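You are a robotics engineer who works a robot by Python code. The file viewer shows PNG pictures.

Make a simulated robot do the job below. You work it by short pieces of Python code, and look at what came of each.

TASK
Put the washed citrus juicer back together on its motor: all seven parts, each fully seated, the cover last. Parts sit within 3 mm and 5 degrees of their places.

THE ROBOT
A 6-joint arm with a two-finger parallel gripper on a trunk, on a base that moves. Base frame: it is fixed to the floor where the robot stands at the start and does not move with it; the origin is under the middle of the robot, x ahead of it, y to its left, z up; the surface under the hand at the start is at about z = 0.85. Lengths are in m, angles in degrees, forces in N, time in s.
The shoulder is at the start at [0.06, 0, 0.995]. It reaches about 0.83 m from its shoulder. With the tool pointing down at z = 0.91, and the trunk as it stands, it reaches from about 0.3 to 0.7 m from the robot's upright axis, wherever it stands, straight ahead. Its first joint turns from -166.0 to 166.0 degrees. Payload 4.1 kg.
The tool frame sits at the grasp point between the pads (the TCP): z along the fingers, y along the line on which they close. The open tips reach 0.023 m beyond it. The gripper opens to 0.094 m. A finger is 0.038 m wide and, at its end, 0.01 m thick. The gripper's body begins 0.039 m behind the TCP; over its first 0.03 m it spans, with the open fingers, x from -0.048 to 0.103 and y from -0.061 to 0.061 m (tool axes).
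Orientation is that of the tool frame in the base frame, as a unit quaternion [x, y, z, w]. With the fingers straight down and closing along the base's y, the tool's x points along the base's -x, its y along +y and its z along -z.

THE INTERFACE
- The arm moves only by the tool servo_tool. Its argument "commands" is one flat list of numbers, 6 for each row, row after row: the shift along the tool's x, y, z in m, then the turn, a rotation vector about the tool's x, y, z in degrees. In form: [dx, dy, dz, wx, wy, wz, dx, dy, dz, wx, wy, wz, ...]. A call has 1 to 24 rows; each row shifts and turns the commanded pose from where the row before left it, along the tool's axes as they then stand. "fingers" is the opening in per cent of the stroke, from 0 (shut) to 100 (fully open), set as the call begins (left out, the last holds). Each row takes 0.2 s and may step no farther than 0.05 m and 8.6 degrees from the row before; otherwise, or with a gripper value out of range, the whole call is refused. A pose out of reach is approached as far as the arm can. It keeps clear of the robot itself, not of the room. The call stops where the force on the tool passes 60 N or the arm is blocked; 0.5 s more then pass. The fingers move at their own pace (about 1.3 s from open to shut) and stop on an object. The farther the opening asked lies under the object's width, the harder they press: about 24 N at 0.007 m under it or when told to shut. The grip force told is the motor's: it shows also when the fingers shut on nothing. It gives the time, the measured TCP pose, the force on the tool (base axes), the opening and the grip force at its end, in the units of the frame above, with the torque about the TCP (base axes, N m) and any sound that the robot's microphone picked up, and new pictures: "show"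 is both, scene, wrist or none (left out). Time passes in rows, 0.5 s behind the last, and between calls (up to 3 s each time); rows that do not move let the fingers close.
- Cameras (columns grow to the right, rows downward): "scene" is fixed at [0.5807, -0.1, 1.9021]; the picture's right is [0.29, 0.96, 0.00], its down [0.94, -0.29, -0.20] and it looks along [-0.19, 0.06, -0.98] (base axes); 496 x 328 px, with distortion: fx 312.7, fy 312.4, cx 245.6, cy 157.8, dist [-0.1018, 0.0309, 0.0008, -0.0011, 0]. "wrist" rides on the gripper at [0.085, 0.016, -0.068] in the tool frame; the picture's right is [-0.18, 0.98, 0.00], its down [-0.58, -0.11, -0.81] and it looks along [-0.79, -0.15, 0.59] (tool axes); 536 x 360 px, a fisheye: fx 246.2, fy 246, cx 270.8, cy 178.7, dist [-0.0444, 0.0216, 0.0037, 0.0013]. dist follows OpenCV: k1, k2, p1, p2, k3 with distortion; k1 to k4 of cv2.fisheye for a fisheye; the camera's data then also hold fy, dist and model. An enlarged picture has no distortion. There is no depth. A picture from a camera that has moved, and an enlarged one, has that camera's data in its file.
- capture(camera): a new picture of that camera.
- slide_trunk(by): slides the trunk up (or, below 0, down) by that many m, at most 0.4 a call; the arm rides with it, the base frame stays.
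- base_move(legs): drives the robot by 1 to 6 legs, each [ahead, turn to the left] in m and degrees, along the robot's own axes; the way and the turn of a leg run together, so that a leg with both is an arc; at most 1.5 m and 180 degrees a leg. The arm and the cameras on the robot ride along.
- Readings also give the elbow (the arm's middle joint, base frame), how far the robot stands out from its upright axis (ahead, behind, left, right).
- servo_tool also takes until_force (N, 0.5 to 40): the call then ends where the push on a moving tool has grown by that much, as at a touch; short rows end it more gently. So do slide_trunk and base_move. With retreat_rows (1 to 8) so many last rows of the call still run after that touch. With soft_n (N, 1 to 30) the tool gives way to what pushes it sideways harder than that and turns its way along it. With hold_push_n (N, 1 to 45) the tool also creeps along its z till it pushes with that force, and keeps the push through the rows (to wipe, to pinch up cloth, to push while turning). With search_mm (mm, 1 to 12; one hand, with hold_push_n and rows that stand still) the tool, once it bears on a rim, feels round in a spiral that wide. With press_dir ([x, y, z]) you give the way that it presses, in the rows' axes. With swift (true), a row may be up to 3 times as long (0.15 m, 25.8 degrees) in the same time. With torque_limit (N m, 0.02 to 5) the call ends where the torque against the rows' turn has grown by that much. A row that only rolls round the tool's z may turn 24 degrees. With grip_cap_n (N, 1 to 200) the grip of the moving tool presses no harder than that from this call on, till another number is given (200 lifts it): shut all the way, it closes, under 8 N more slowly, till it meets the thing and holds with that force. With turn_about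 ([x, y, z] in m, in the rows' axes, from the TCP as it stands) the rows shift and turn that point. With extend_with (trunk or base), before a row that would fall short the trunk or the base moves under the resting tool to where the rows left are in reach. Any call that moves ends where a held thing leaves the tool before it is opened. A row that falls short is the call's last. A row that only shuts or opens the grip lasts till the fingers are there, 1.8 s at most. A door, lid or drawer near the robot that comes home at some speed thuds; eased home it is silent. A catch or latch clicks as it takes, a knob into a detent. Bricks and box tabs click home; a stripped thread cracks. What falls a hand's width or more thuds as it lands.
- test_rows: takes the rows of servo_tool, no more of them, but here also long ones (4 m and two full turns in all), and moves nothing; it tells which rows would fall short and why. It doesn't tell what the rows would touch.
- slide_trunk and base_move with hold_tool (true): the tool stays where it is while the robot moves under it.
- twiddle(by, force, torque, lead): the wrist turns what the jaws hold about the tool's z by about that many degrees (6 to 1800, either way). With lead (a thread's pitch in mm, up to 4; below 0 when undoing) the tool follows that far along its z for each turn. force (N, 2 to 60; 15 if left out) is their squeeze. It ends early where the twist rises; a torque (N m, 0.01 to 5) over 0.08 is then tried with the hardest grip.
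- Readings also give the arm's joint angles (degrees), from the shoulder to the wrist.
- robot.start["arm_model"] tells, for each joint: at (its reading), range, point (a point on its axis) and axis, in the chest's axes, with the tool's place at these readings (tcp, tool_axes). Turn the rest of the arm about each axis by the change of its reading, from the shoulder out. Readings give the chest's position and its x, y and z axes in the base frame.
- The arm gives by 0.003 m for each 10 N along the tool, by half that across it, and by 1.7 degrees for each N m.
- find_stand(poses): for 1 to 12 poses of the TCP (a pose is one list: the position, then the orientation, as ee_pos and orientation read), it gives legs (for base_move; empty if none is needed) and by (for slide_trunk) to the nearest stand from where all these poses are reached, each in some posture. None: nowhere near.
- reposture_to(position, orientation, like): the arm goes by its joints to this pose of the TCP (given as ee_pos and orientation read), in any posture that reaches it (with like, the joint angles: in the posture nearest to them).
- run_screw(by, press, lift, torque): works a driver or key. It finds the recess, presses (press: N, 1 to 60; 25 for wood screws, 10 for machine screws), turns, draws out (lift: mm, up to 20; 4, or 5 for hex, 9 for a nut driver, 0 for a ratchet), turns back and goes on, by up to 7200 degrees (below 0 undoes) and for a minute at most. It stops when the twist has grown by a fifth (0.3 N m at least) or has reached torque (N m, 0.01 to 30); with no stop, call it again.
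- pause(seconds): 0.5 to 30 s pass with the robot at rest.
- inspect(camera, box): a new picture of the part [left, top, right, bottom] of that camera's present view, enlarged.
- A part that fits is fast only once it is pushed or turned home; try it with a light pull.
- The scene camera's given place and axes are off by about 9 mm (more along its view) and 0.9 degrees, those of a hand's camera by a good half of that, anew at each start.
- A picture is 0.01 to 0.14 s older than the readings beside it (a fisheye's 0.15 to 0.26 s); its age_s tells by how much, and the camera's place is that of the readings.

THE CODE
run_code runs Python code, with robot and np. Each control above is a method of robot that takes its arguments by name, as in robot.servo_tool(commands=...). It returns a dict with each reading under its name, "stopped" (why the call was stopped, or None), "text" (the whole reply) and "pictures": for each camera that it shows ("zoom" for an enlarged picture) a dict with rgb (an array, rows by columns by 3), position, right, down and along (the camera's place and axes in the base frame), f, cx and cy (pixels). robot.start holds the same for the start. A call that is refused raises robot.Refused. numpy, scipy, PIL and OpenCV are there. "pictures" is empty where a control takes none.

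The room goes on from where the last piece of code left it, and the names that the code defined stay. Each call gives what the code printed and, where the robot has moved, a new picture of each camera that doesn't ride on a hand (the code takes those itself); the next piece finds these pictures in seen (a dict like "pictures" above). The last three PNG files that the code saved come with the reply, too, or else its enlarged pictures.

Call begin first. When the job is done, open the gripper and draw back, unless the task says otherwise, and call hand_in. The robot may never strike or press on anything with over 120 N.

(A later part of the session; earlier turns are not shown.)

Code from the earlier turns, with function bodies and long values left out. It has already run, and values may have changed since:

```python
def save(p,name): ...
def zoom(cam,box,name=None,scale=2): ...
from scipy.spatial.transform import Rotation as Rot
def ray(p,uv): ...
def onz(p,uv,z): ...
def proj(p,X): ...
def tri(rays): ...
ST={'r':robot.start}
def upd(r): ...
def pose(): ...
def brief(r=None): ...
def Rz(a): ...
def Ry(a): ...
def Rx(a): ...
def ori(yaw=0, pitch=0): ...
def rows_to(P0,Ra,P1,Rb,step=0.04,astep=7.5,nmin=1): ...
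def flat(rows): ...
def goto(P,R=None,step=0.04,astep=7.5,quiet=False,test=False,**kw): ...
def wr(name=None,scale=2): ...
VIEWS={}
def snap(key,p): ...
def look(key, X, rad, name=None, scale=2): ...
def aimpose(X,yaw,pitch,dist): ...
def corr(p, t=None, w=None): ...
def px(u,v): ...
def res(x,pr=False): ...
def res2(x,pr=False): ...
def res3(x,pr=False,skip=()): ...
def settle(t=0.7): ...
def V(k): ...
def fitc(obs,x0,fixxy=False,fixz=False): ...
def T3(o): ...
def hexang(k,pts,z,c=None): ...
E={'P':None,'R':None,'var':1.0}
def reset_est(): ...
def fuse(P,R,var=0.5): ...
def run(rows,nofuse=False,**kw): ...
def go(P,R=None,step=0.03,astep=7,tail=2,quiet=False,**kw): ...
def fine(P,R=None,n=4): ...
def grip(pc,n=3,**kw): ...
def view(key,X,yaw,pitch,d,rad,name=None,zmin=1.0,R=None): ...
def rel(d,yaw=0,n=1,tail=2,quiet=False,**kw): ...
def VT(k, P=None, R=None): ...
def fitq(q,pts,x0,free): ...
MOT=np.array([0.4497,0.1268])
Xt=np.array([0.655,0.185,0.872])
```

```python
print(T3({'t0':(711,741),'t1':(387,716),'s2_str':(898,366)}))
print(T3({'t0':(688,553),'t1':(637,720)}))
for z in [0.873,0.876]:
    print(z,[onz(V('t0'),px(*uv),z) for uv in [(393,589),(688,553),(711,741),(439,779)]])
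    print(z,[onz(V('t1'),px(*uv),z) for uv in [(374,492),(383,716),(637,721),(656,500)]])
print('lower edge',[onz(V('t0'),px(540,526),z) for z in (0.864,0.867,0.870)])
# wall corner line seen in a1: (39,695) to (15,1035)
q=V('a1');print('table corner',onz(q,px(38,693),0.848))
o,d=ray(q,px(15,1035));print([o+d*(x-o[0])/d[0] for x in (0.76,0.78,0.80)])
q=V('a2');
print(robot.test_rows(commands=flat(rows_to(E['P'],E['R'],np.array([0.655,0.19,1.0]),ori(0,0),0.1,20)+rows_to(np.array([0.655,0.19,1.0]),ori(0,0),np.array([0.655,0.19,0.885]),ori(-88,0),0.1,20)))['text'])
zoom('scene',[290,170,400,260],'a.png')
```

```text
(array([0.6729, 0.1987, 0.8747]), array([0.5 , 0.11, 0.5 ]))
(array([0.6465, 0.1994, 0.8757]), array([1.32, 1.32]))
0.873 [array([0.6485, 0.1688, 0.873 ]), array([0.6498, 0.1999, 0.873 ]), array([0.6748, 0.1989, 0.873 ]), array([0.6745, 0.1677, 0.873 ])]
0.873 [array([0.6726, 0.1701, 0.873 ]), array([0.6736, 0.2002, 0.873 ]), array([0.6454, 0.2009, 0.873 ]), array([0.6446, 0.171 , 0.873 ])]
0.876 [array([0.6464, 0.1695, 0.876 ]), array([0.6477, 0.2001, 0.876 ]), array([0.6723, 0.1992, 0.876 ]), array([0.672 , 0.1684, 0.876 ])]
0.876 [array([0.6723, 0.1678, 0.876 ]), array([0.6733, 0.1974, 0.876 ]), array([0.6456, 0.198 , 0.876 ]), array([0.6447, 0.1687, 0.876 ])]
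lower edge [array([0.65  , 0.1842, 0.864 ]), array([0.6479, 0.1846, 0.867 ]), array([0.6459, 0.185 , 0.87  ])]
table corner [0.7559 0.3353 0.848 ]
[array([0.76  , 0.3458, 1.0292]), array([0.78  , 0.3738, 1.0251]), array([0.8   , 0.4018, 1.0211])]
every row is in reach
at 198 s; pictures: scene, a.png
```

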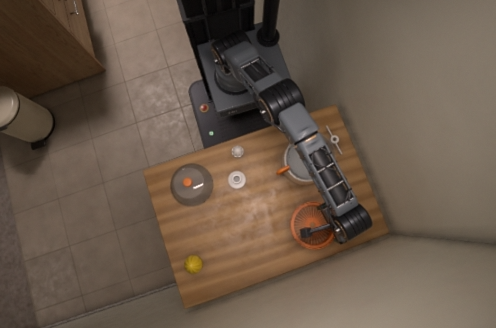

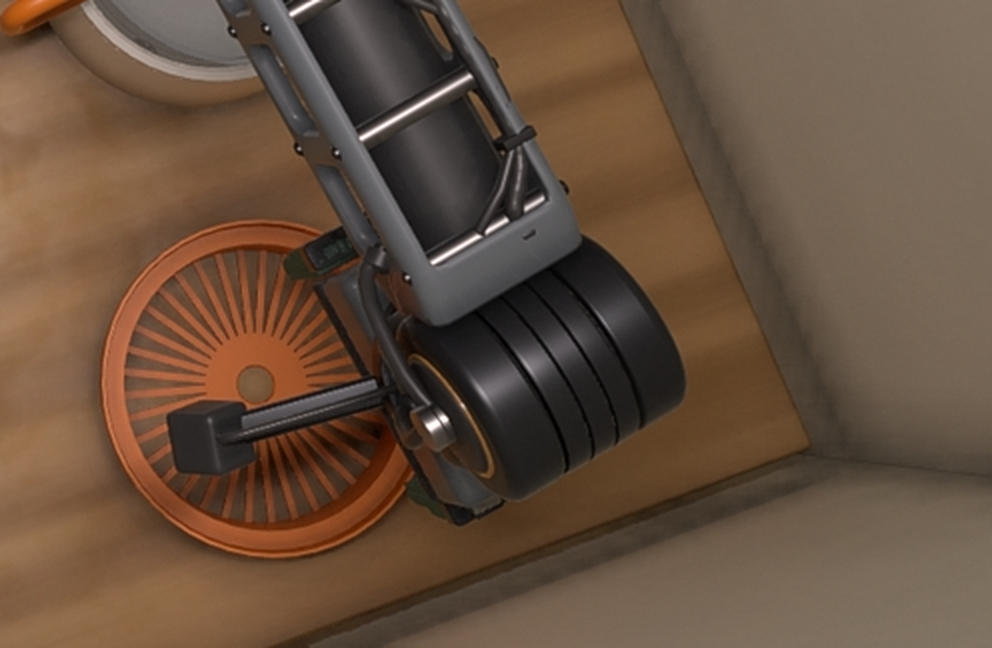

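```python
q=VT('d1_full')
for uv in [(280,447),(815,399)]: print('plate front',onz(q,px(*uv),-0.039))
for uv in [(262,543),(843,510),(243,700),(873,700),(252,440),(870,392)]:
    o,d=ray(q,px(*uv));print(uv,[ (o+d*(x-o[0])/d[0]) for x in (0.02,0.03,0.0)])
# wall corner: two views
def plane(q,a,b):
    o,d1=ray(q,px(*a));_,d2=ray(q,px(*b));n=np.cross(d1,d2);return o,n/np.linalg.norm(n)
o1,n1=plane(V('a1'),(39,695),(15,1035))
o2,n2=plane(V('g6'),(890,403),(955,715))
print(n1,n2)
A=np.array([n1[:2],n2[:2]]);b=np.array([n1@o1-n1[2]*0.95,n2@o2-n2[2]*0.95]);print('wall corner',np.linalg.solve(A,b))
```

```text
plate front [ 0.0267 -0.0453 -0.039 ]
plate front [ 0.0274  0.0461 -0.039 ]
(262, 543) [array([ 0.02  , -0.0506, -0.0561]), array([ 0.03  , -0.0413, -0.0585]), array([ 0.    , -0.0694, -0.0513])]
(843, 510) [array([ 0.02  ,  0.0493, -0.0551]), array([ 0.03  ,  0.0445, -0.0577]), array([ 0.    ,  0.0588, -0.0501])]
(243, 700) [array([ 0.02  , -0.05  , -0.0868]), array([ 0.03  , -0.0407, -0.0848]), array([ 0.    , -0.0686, -0.0906])]
(873, 700) [array([ 0.02  ,  0.0492, -0.0852]), array([ 0.03  ,  0.0445, -0.0835]), array([ 0.    ,  0.0587, -0.0886])]
(252, 440) [array([ 0.02  , -0.0607, -0.0336]), array([ 0.03  , -0.0499, -0.0392]), array([ 0.    , -0.0823, -0.0224])]
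(870, 392) [array([ 0.02  ,  0.0612, -0.0353]), array([ 0.03  ,  0.0547, -0.0407]), array([ 0.    ,  0.0741, -0.0246])]
[ 0.8143 -0.5803  0.0124] [ 0.7395 -0.6728 -0.0203]
wall corner [0.7786 0.3702]
at 198 s; pictures: none, as the robot has not moved
```

```python
STR=np.array([0.6547,0.0928]);ta=87.0
TAB=STR+0.0968*np.array([np.cos(np.radians(ta)),np.sin(np.radians(ta))]);print(TAB)
go([0.64,0.16,1.0],quiet=True,fingers=55)
go([0.64,0.17,1.0],ori(0,0),quiet=True)
go([*TAB,0.97],ori(ta-180,0))
fine([*TAB,0.92],ori(ta-180,0))
settle(0.5);snap('g10',wr('a.png'));look('g10_z',[0.657,0.14,0.87],0.07,'b.png')
```

```text
[0.6598 0.1895]
t 206.0 pos [0.6587 0.1887 0.9715] z [ 0.     0.003 -1.   ] x [0.054 0.999 0.003] F [-0.4, -0.4, 0.4] T [-0.04, 0.01, -0.02] gap 0.0516 gf 0.0 stop None
    ['mean force: [0.04, -0.2, 0.16]', "joints allow a turn about the tool's z of: [60.0, -280.0]"]
   est [0.6591 0.189  0.971 ]
t 208.9 pos [0.6607 0.1885 0.9192] z [-0.001  0.001 -1.   ] x [0.051 0.999 0.001] F [1.4, 0.9, -0.1] T [0.0, -0.01, 0.01] gap 0.0516 gf 0.1 stop None
    ["joints allow a turn about the tool's z of: [60.0, -280.0]"]
   est [0.6598 0.1895 0.92  ]
at 209 s; pictures: scene, a.png, b.png
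```

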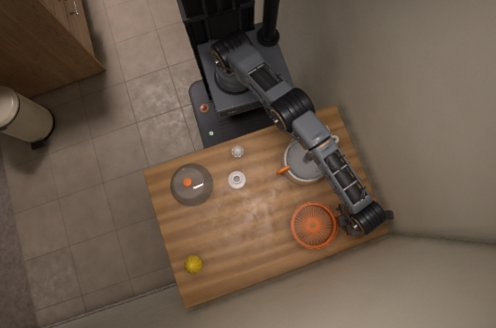

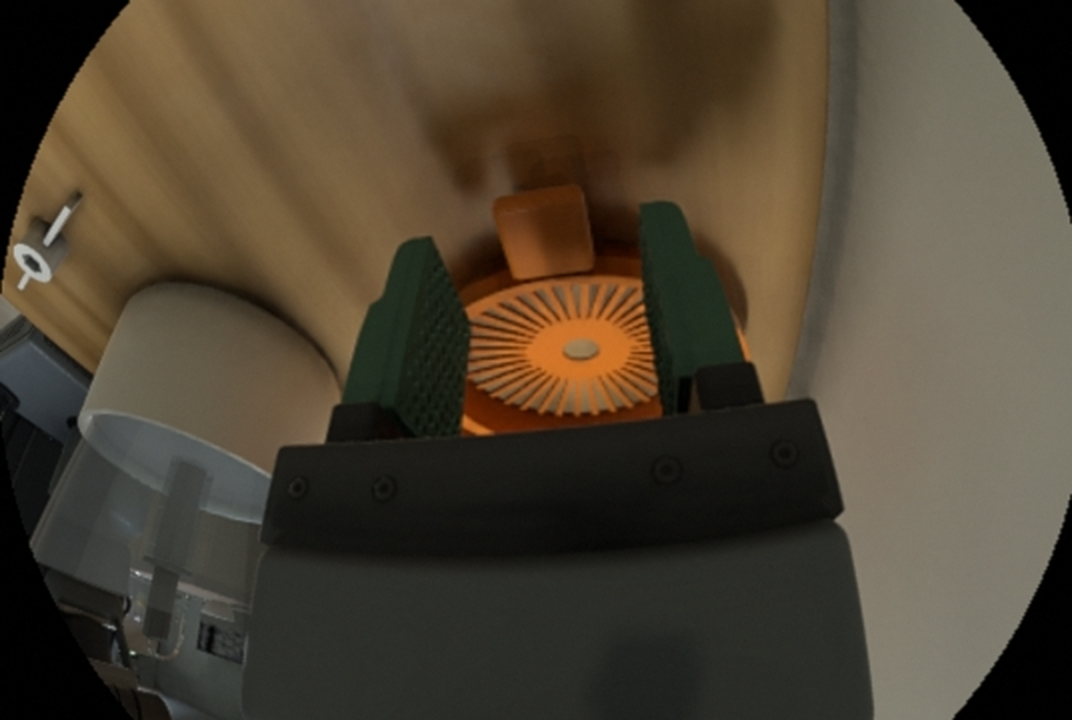

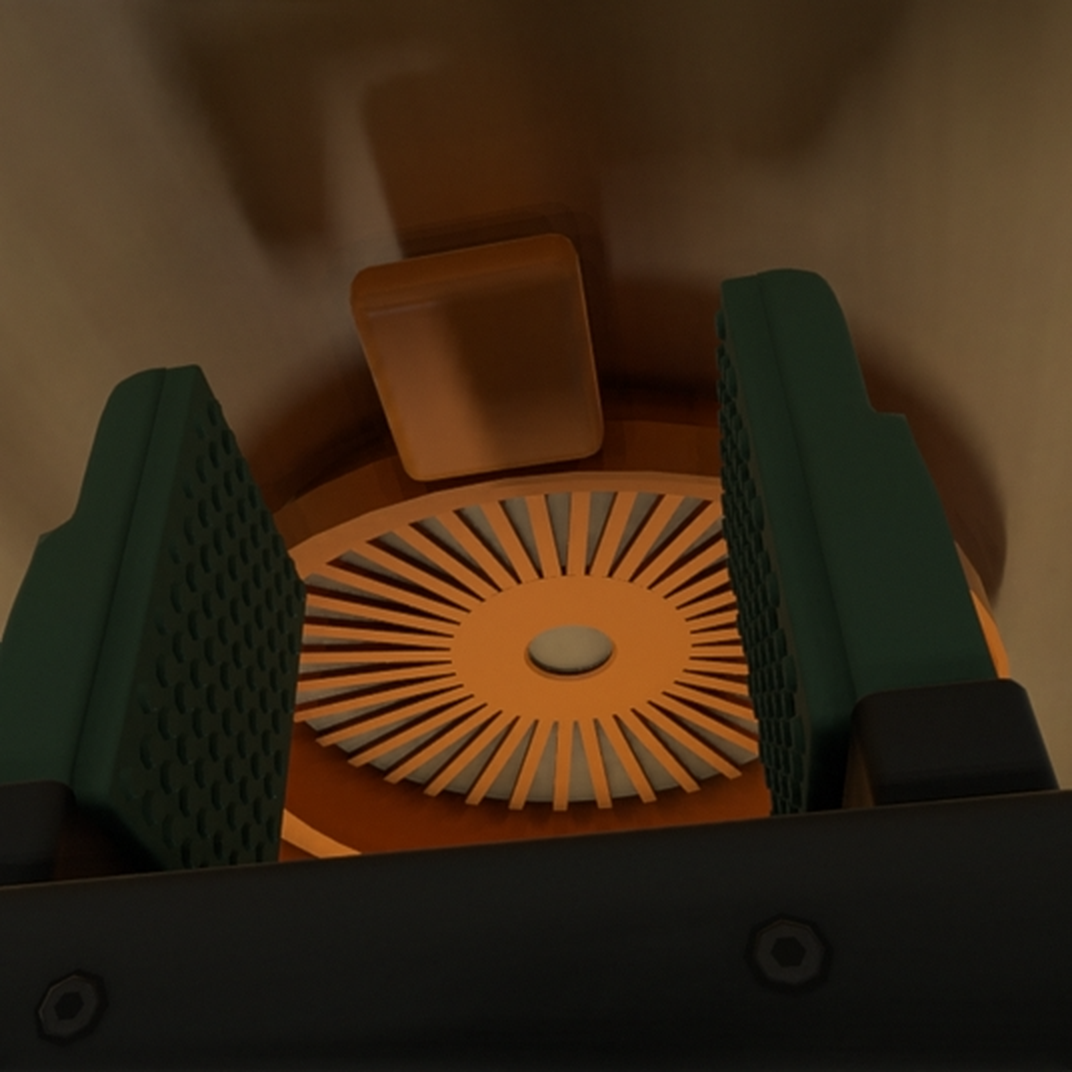

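```python
q=VT('g10_z')
print([onz(q,px(*uv),0.92-0.875) for uv in [(352,305),(580,268),(605,452),(408,484)]],'hole',onz(q,px(570,653),0.92-0.850))
r=go([*TAB,0.881],ori(ta-180,0),step=0.004,until_force=3)
if not r['stopped']:
    wr('a.png')
    grip(0,n=4);settle(0.5);brief()
    snap('g11',wr('b.png'));look('g11_z',[0.657,0.14,0.865],0.07)
```

```text
[array([ 0.0075, -0.0145,  0.045 ]), array([0.0077, 0.0127, 0.045 ]), array([-0.0214,  0.0128,  0.045 ]), array([-0.0225, -0.0146,  0.045 ])] hole [-0.0981  0.0003  0.07  ]
t 212.0 pos [0.6592 0.1888 0.8806] z [-0.001  0.001 -1.   ] x [0.051 0.999 0.001] F [-0.5, 0.1, 0.3] T [-0.01, 0.02, 0.01] gap 0.0516 gf 0.1 stop None
    ['mean force: [-0.43, 0.08, -0.26]', "joints allow a turn about the tool's z of: [60.0, -280.0]"]
   est [0.6596 0.1893 0.8809]
t 213.6 pos [0.6593 0.1893 0.8807] z [ 0.003 -0.006 -1.   ] x [ 0.055  0.998 -0.006] F [-0.5, -0.1, 0.1] T [-0.04, -0.06, 0.01] gap 0.0274 gf 24.4 stop None
    ['mean force: [-0.02, 0.05, 0.17]', "joints allow a turn about the tool's z of: [60.0, -280.0]"]
t 214.1 pos [0.6593 0.1893 0.8807] z [ 0.003 -0.006 -1.   ] x [ 0.055  0.998 -0.006] F [-0.7, 0.6, 0.4] T [-0.03, -0.01, 0.03] gap 0.0274 gf 24.1 stop None
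    ['mean force: [-0.24, 0.1, 0.05]']
at 214 s; pictures: scene, a.png, b.png
```

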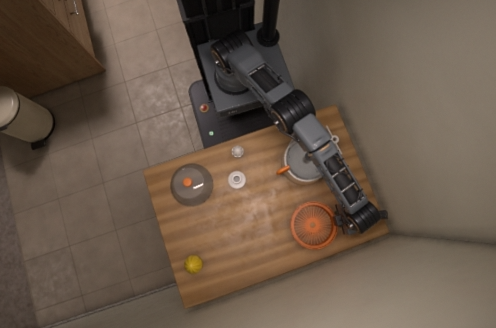

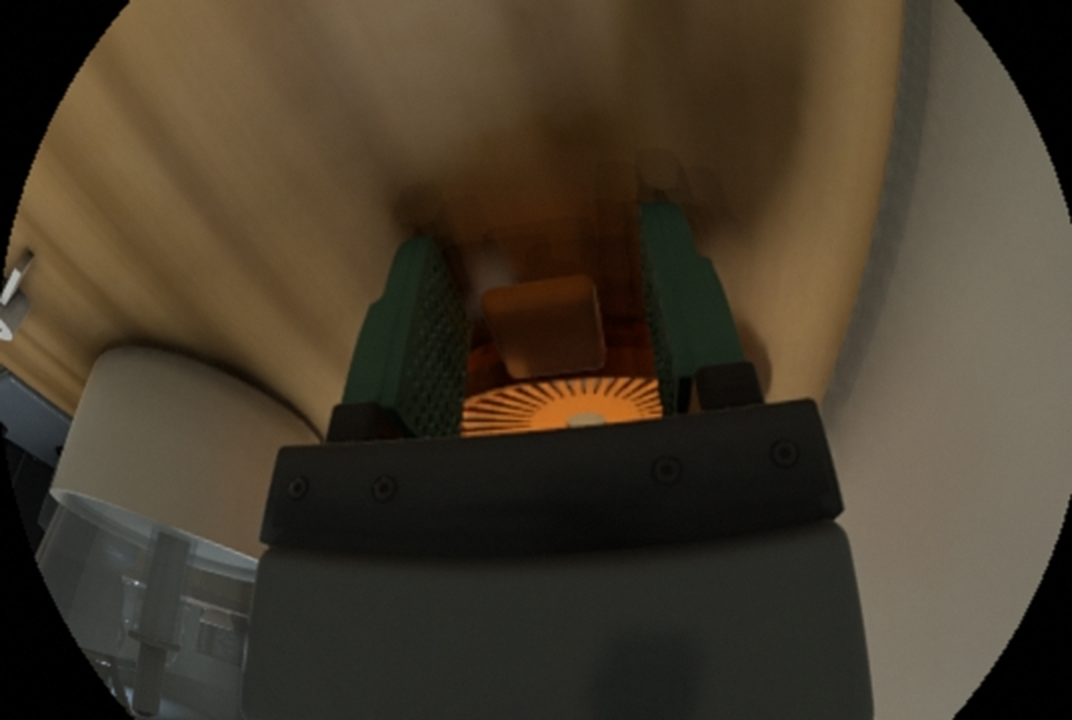

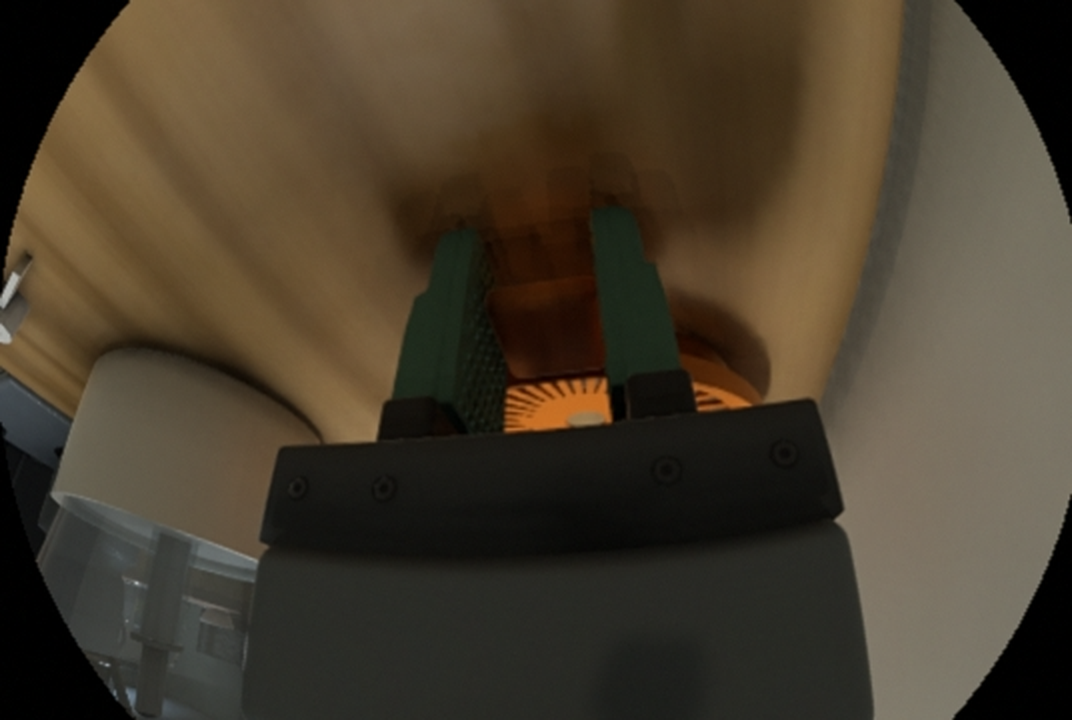

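```python
ZT=0.8807
def zbox(key,box,name=None): return snap(key,zoom('wrist',box,name))
zbox('h0',[245,150,325,230],'a.png')
rel([0,0,0.03],n=6)
settle(1.0);brief()
zbox('h1',[245,150,325,230],'b.png')
wr('c.png')
```

```text
t 215.8 pos [0.6605 0.1901 0.9114] z [ 0.004 -0.004 -1.   ] x [ 0.055  0.998 -0.004] F [0.3, -0.4, -0.7] T [0.05, -0.02, 0.02] gap 0.0274 gf 24.4 stop None
    ['mean force: [0.0, 0.1, -0.72]', "joints allow a turn about the tool's z of: [60.0, -280.0]"]
t 216.8 pos [0.6599 0.1894 0.9109] z [ 0.004 -0.004 -1.   ] x [ 0.055  0.998 -0.004] F [0.0, 0.0, -1.0] T [0.08, 0.0, 0.04] gap 0.0274 gf 23.9 stop None
    ['mean force: [-0.03, 0.06, -0.51]']
at 217 s; pictures: scene, a.png, b.png, c.png
```

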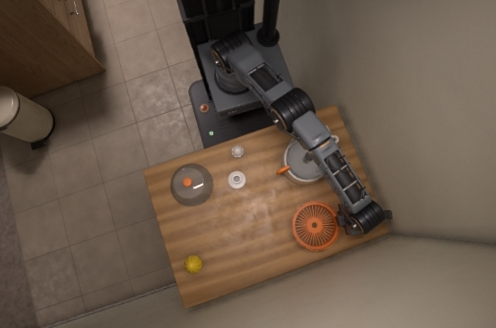

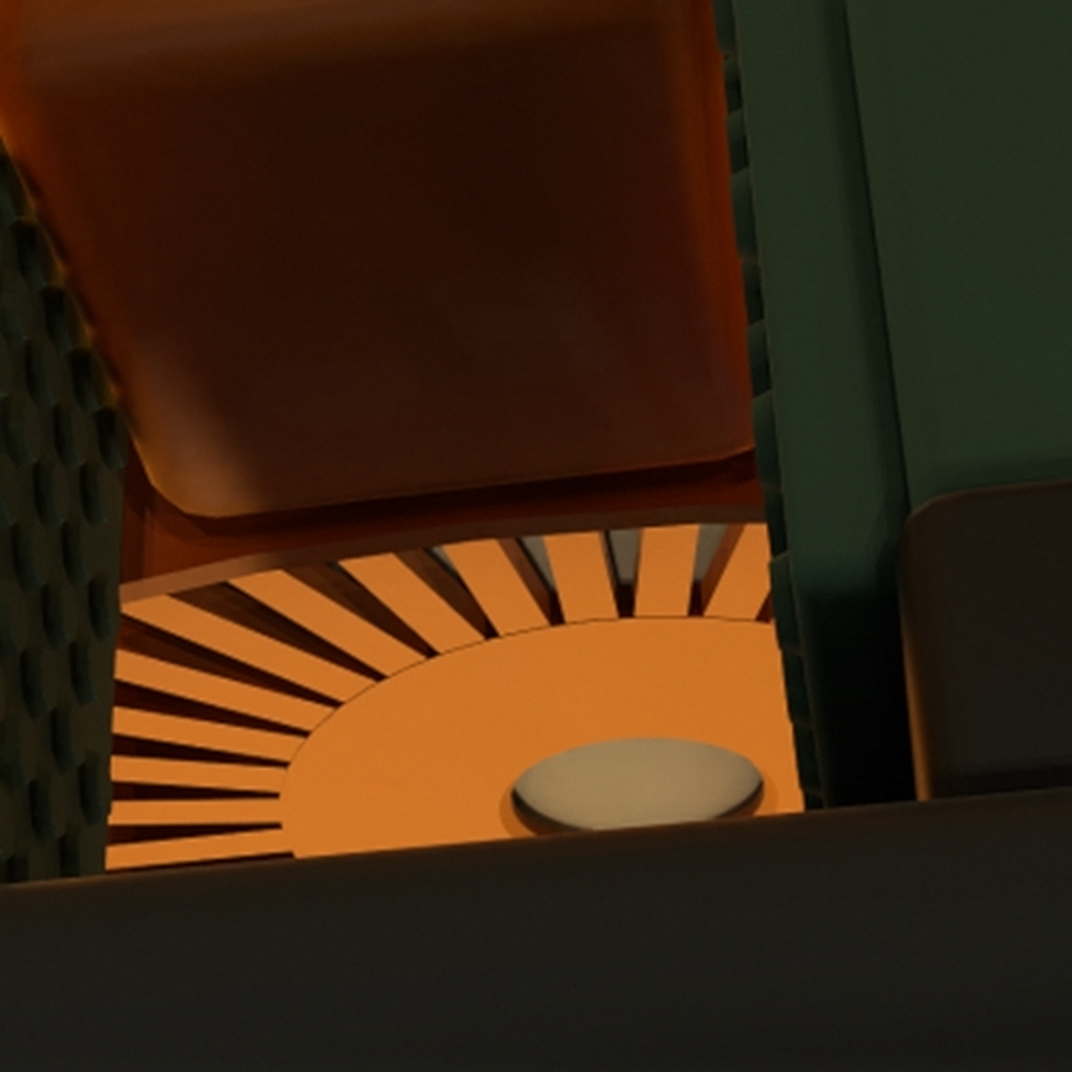

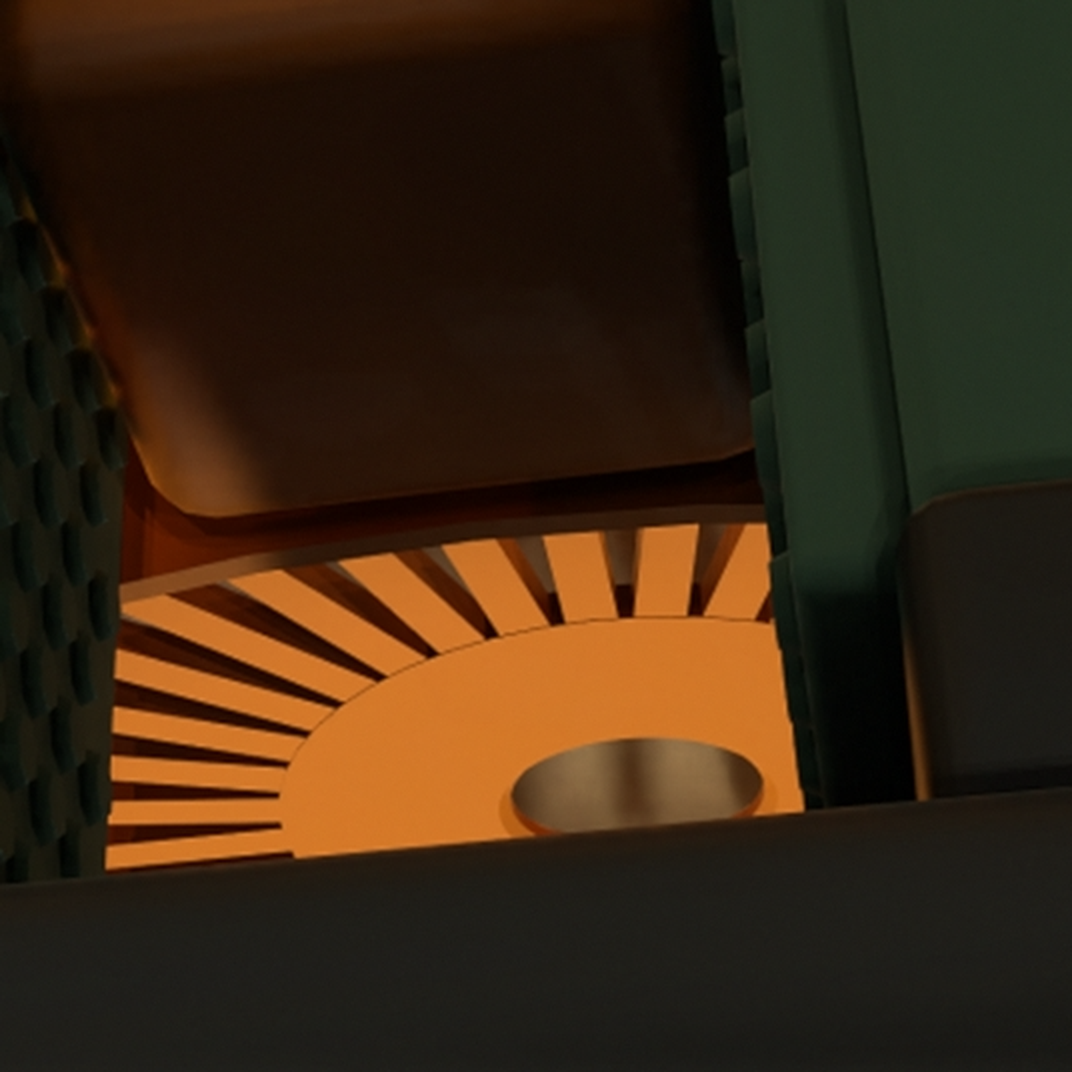

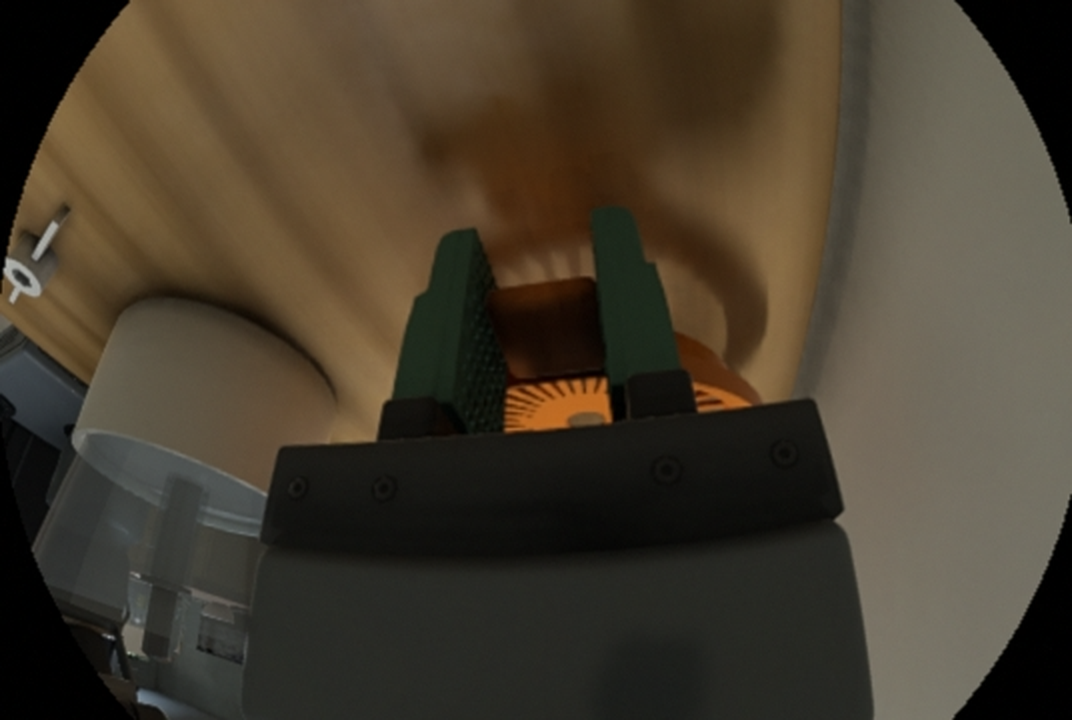

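```python
Rg=Rot.from_quat(ST['r']['orientation']).as_matrix()
print('hole',onz(VT('h1'),px(637,798),ZT-0.850))
HOLE=np.array([-0.0972,0.0003,0.0307])
go([0.655,0.18,0.99],step=0.02,quiet=True)
go([0.61,0.11,1.02],step=0.02,quiet=True)
go([0.60,0.11,1.085],step=0.02)
Rs=Rz(123)@Rg
AX=np.array([0.4505,0.1271])
def strP(z,R=None,ax=None):
    R=Rs if R is None else R;ax=AX if ax is None else ax
    return np.array([*(ax-(R@HOLE)[:2]),z])
go([0.47,0.10,1.085],Rz(60)@Rg,step=0.02,astep=5,quiet=True)
go(strP(1.085),Rs,step=0.02,astep=5)
fine(strP(1.056),Rs)
settle(0.5);zbox('h2',[245,150,325,230],'a.png');wr('b.png')
VIEWS['s2']=zoom('scene',[280,130,340,185],'c.png')
```

```text
hole [-0.0969  0.0009  0.0307]
t 221.0 pos [0.5994 0.1097 1.0838] z [ 0.004 -0.004 -1.   ] x [ 0.055  0.998 -0.004] F [-0.5, 0.7, -1.0] T [0.06, 0.03, -0.01] gap 0.0274 gf 24.1 stop None
    ['mean force: [0.06, 0.04, -0.04]', "joints allow a turn about the tool's z of: [60.0, -270.0]"]
   est [0.5997 0.1099 1.0844]
t 227.0 pos [0.3641 0.0764 1.0842] z [-0.006  0.007 -1.   ] x [-0.865 -0.502  0.002] F [0.2, 0.1, 0.1] T [0.03, 0.03, 0.01] gap 0.0274 gf 23.9 stop None
    ['mean force: [-0.25, -0.03, -0.17]', "joints allow a turn about the tool's z of: [180.0, -150.0]"]
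   est [0.3649 0.0771 1.0845]
t 230.0 pos [0.3663 0.0778 1.0567] z [ 0.002  0.009 -1.   ] x [-0.865 -0.502 -0.006] F [0.9, -0.2, 0.1] T [-0.03, 0.05, -0.04] gap 0.0274 gf 24.3 stop None
    ["joints allow a turn about the tool's z of: [180.0, -150.0]"]
   est [0.3663 0.0783 1.056 ]
at 231 s; pictures: scene, a.png, b.png, c.png
```

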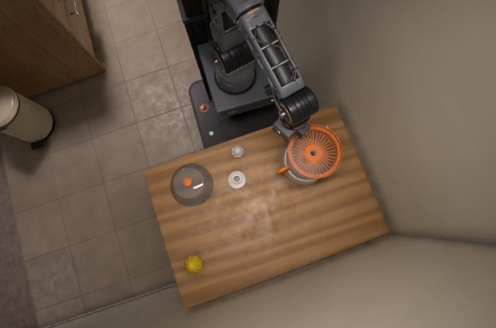

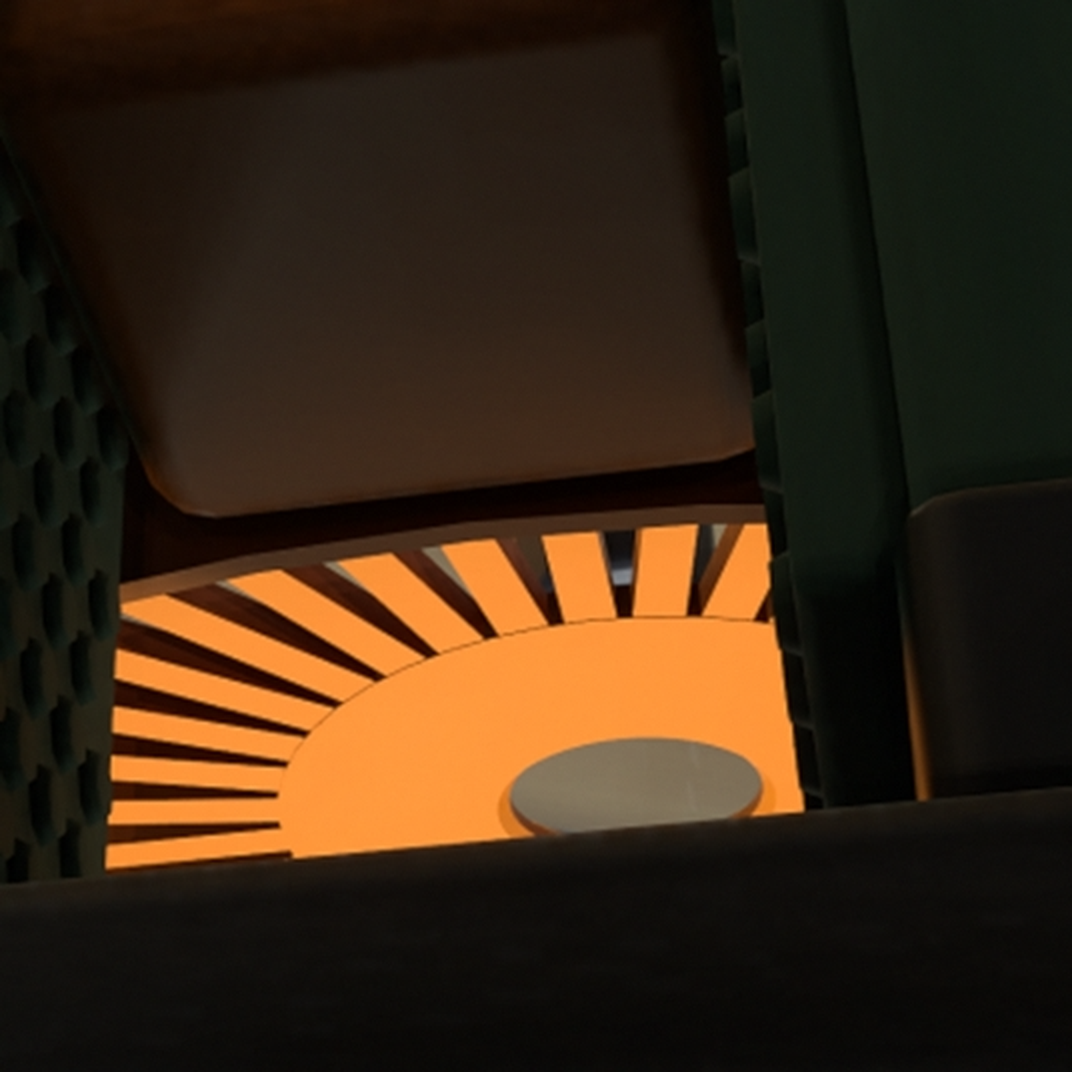

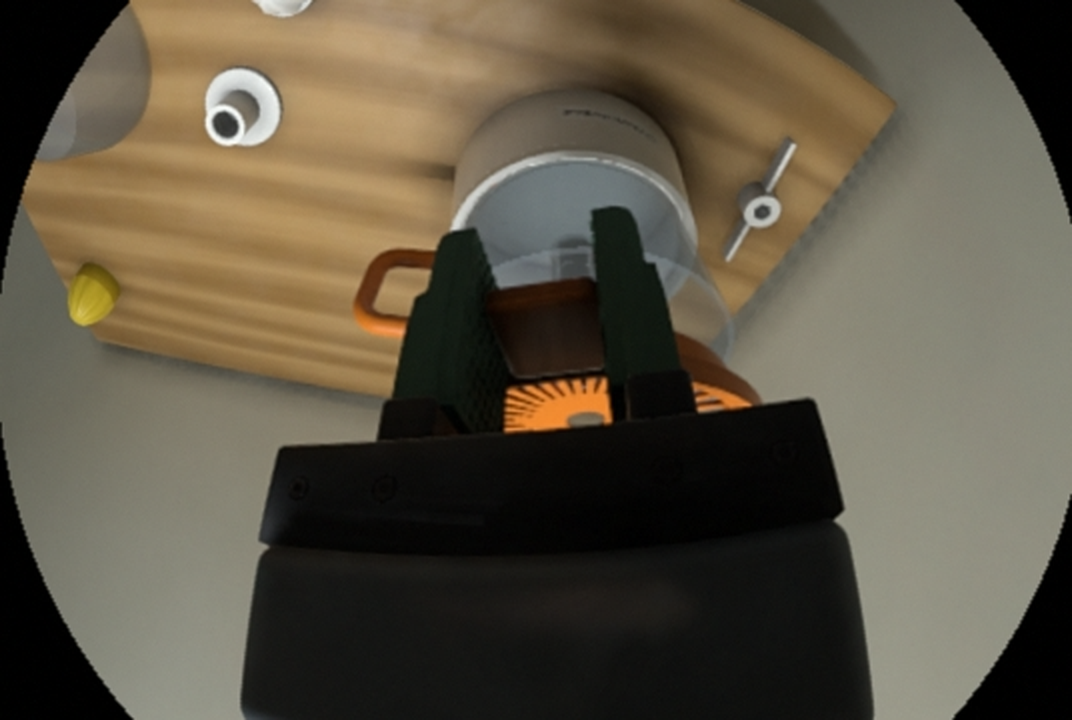

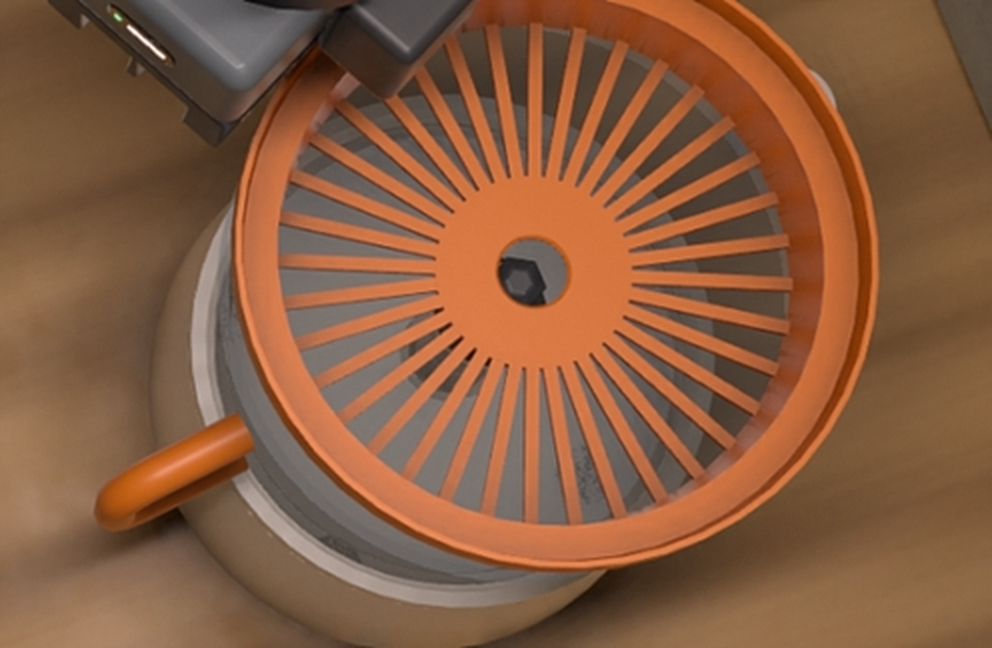

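```python
q=VIEWS['s2']
h=onz(q,px(534,271),1.0255);t=onz(q,px(521,282),1.0137);print(h,t,t-h)
print('tip in wrist', onz(VT('h2'),px(605,585),1.056-1.012))
```

```text
[0.4555 0.1427 1.0255] [0.4555 0.1419 1.0137] [ 0.     -0.0008 -0.0118]
tip in wrist [-0.0912  0.      0.044 ]
at 231 s; pictures: none, as the robot has not moved
```

```python
rel([0.0002,-0.0005,0],quiet=True)
r=rel([0,0,1.032-E['P'][2]],n=12,until_force=1.5)
settle(0.5);brief();zbox('h3',[245,150,325,230],'a.png')
VIEWS['s3']=zoom('scene',[280,130,340,185],'c.png')
```

```text
t 234.2 pos [0.3668 0.0786 1.0346] z [ 0.002  0.009 -1.   ] x [-0.865 -0.502 -0.006] F [-0.3, 0.0, 0.3] T [-0.02, 0.05, -0.01] gap 0.0274 gf 24.0 stop None
    ['mean force: [-0.28, -0.14, -0.63]', "joints allow a turn about the tool's z of: [180.0, -150.0]"]
t 234.7 pos [0.3668 0.0786 1.0346] z [ 0.002  0.009 -1.   ] x [-0.865 -0.502 -0.006] F [-0.2, 0.0, -0.2] T [-0.02, 0.06, -0.05] gap 0.0274 gf 24.2 stop None
    ['mean force: [0.22, 0.2, -0.43]']
at 235 s; pictures: scene, a.png, c.png
```

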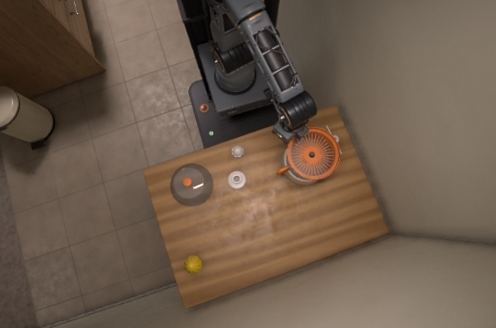

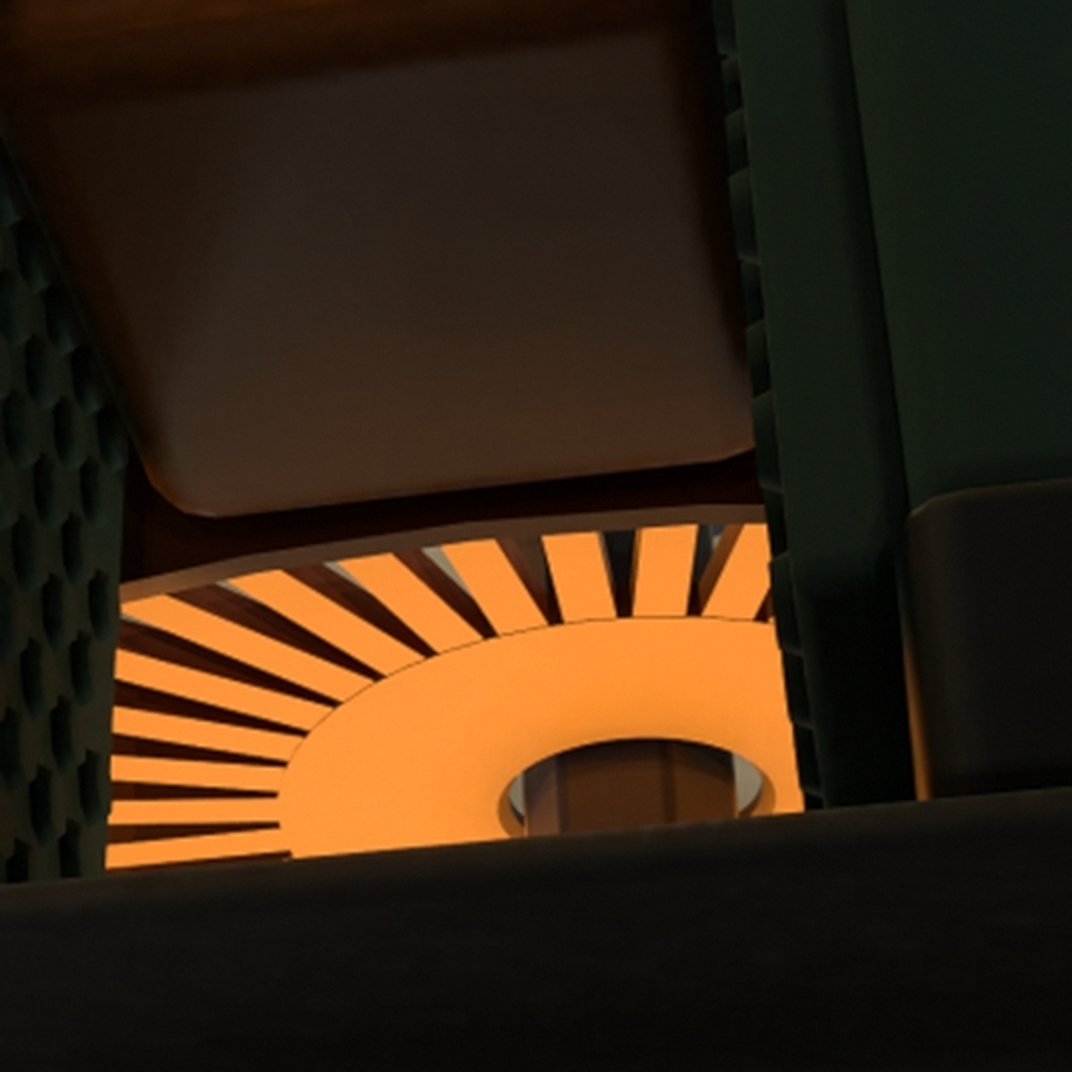

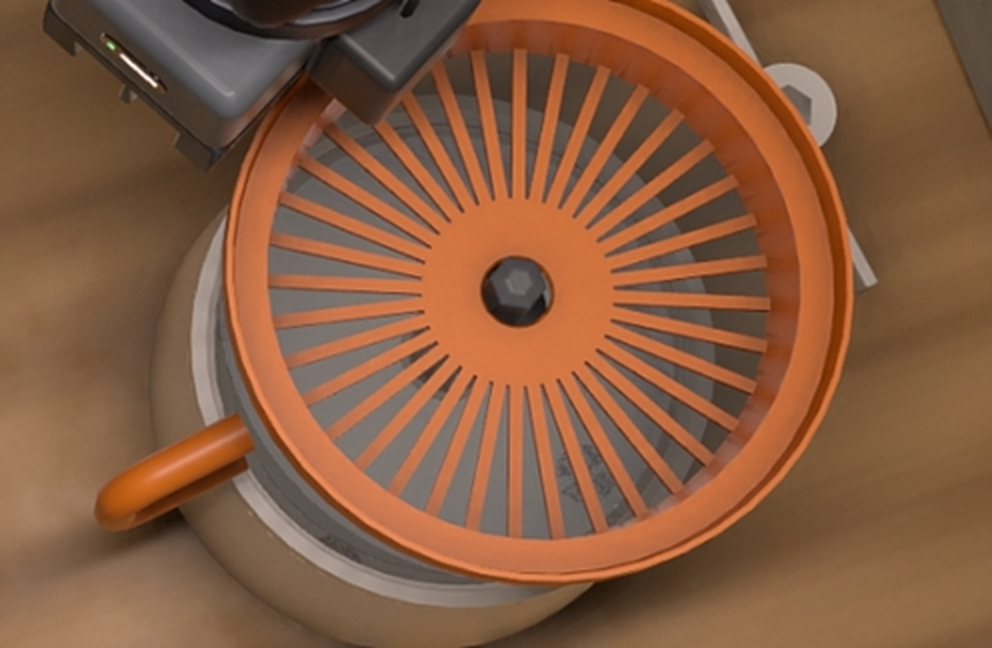

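```python
r=rel([0,-0.0005,1.005-E['P'][2]],n=18,until_force=2.5)
settle(0.7);brief();zbox('h4',[245,150,325,230],'a.png')
VIEWS['s4']=zoom('scene',[280,130,340,185],'c.png')
```

```text
t 238.9 pos [0.3664 0.0782 1.0099] z [ 0.004  0.007 -1.   ] x [-0.865 -0.502 -0.007] F [0.2, 1.2, 0.4] T [-0.05, 0.0, 0.03] gap 0.0274 gf 23.9 stop stopped in row 18: the force on the tool changed by as much as was asked; the commanded pose now lies on the row's line, as far along as the tool got
    ["joints allow a turn about the tool's z of: [180.0, -150.0]", "stopped in row 18: the force on the tool changed by as much as was asked; the commanded pose now lies on the row's line, as far along as the tool got"]
t 239.6 pos [0.3664 0.0782 1.0099] z [ 0.005  0.005 -1.   ] x [-0.865 -0.502 -0.007] F [0.8, 0.3, 0.8] T [-0.04, -0.05, 0.04] gap 0.0274 gf 24.4 stop None
    ['mean force: [-0.34, 0.12, 0.14]']
at 240 s; pictures: scene, a.png, c.png
```

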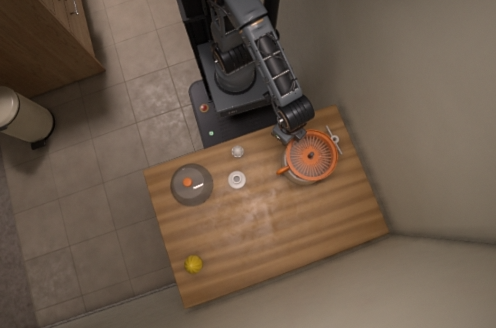

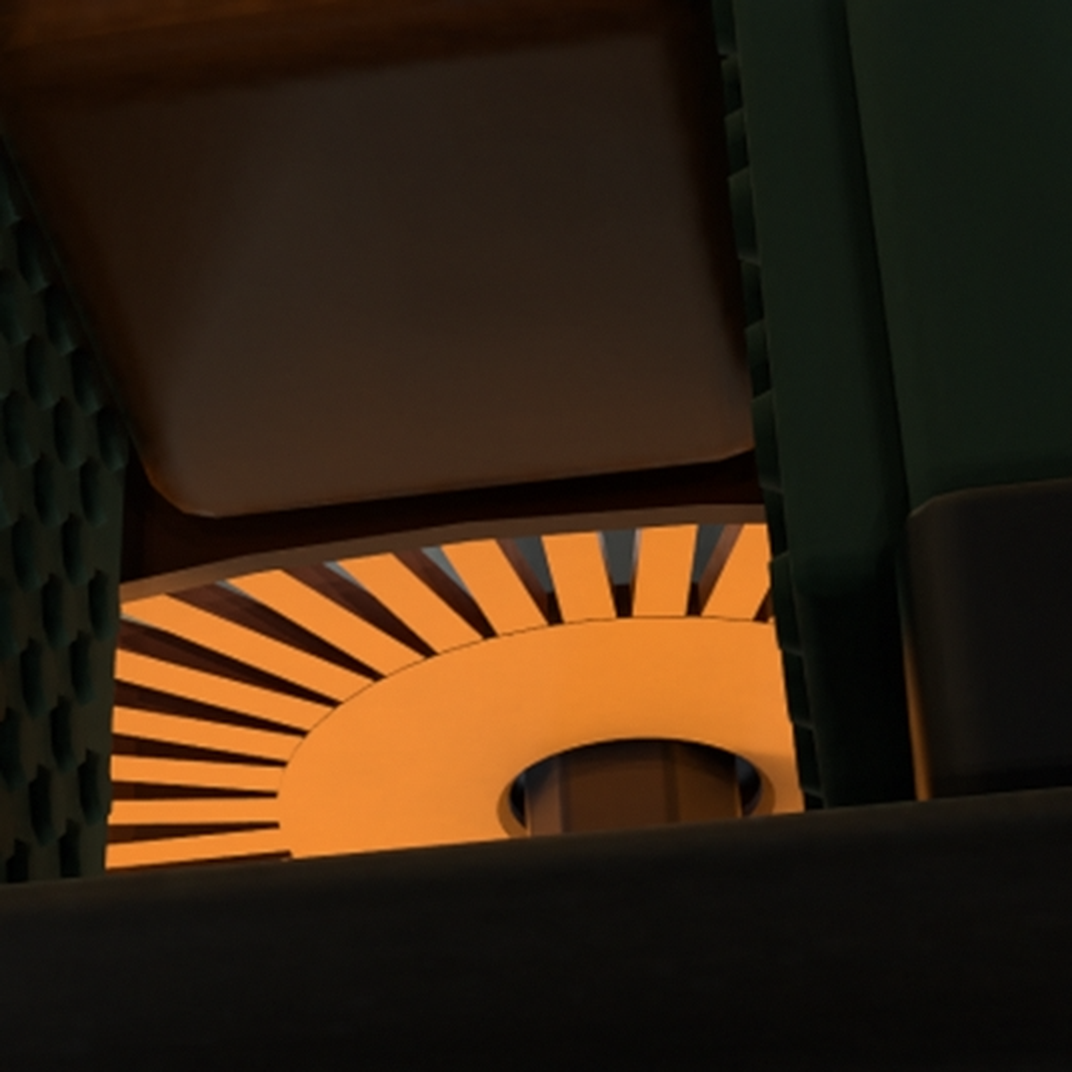

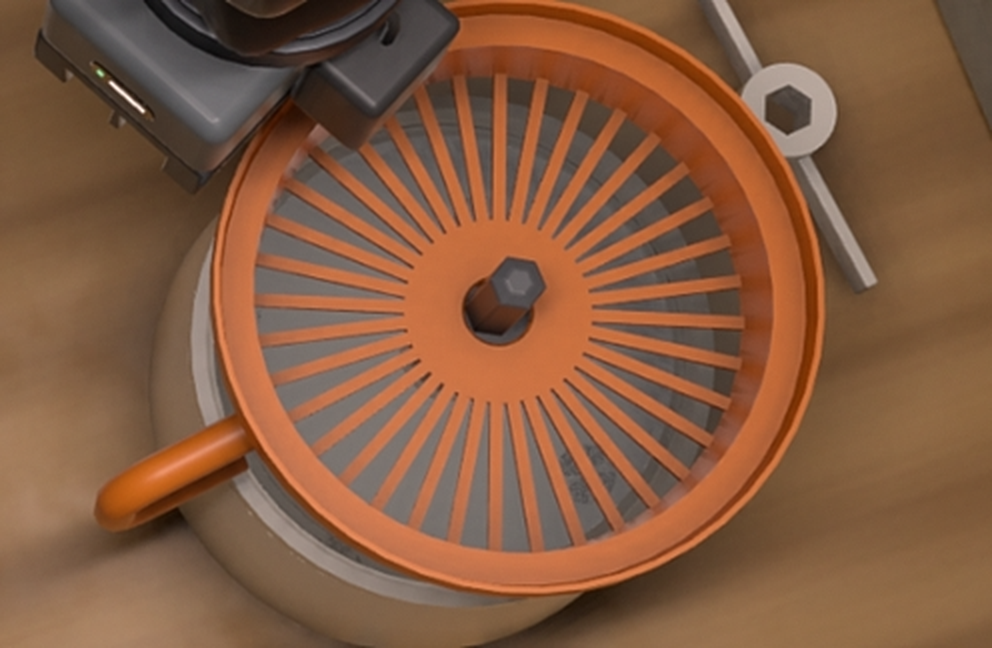

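```python
grip(55,n=4);reset_est()
go([*E['P'][:2],1.09],step=0.012)
grip(100)
view('a4',[*AX,0.99],20,0,0.27,0.11,'a.png',zmin=1.08)
view('a5',[*AX,0.99],90,-30,0.28,0.11,'b.png',zmin=1.05)
VIEWS['s5']=zoom('scene',[275,120,345,190],'c.png')
```

```text
t 241.1 pos [0.3663 0.0783 1.0098] z [ 0.005  0.005 -1.   ] x [-0.865 -0.502 -0.007] F [0.0, -0.2, 0.4] T [0.0, 0.01, 0.01] gap 0.0513 gf 0.0 stop None
    ['mean force: [-0.01, -0.16, 0.24]', "joints allow a turn about the tool's z of: [180.0, -150.0]"]
t 243.0 pos [0.3677 0.0782 1.0925] z [ 0.005  0.005 -1.   ] x [-0.865 -0.502 -0.007] F [0.4, 0.0, -0.5] T [0.0, -0.02, -0.01] gap 0.0513 gf 0.0 stop None
    ['mean force: [0.07, -0.03, 0.48]', "joints allow a turn about the tool's z of: [180.0, -150.0]"]
   est [0.3671 0.0782 1.0915]
t 244.4 pos [0.3676 0.0783 1.0923] z [ 0.005  0.005 -1.   ] x [-0.865 -0.502 -0.007] F [-0.2, 0.4, 0.1] T [0.03, 0.02, 0.02] gap 0.0939 gf 0.0 stop None
    ['mean force: [0.08, -0.02, -0.04]', "joints allow a turn about the tool's z of: [180.0, -150.0]"]
t 245.8 pos [0.3573 0.1126 1.1194] z [-0.006 -0.003 -1.   ] x [-0.941 -0.339  0.006] F [0.7, 1.2, 0.1] T [0.02, -0.01, 0.0] gap 0.0939 gf 0.1 stop None
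    ['mean force: [0.43, 0.16, 0.28]']
t 249.0 pos [ 0.4326 -0.0284  1.0616] z [ 0.001  0.501 -0.865] x [ 0.002 -0.865 -0.501] F [-0.1, -0.1, -0.7] T [-0.01, -0.02, 0.03] gap 0.0939 gf 0.0 stop None
    ['mean force: [0.27, -0.35, -0.03]']
at 249 s; pictures: scene, a.png, b.png, c.png
```

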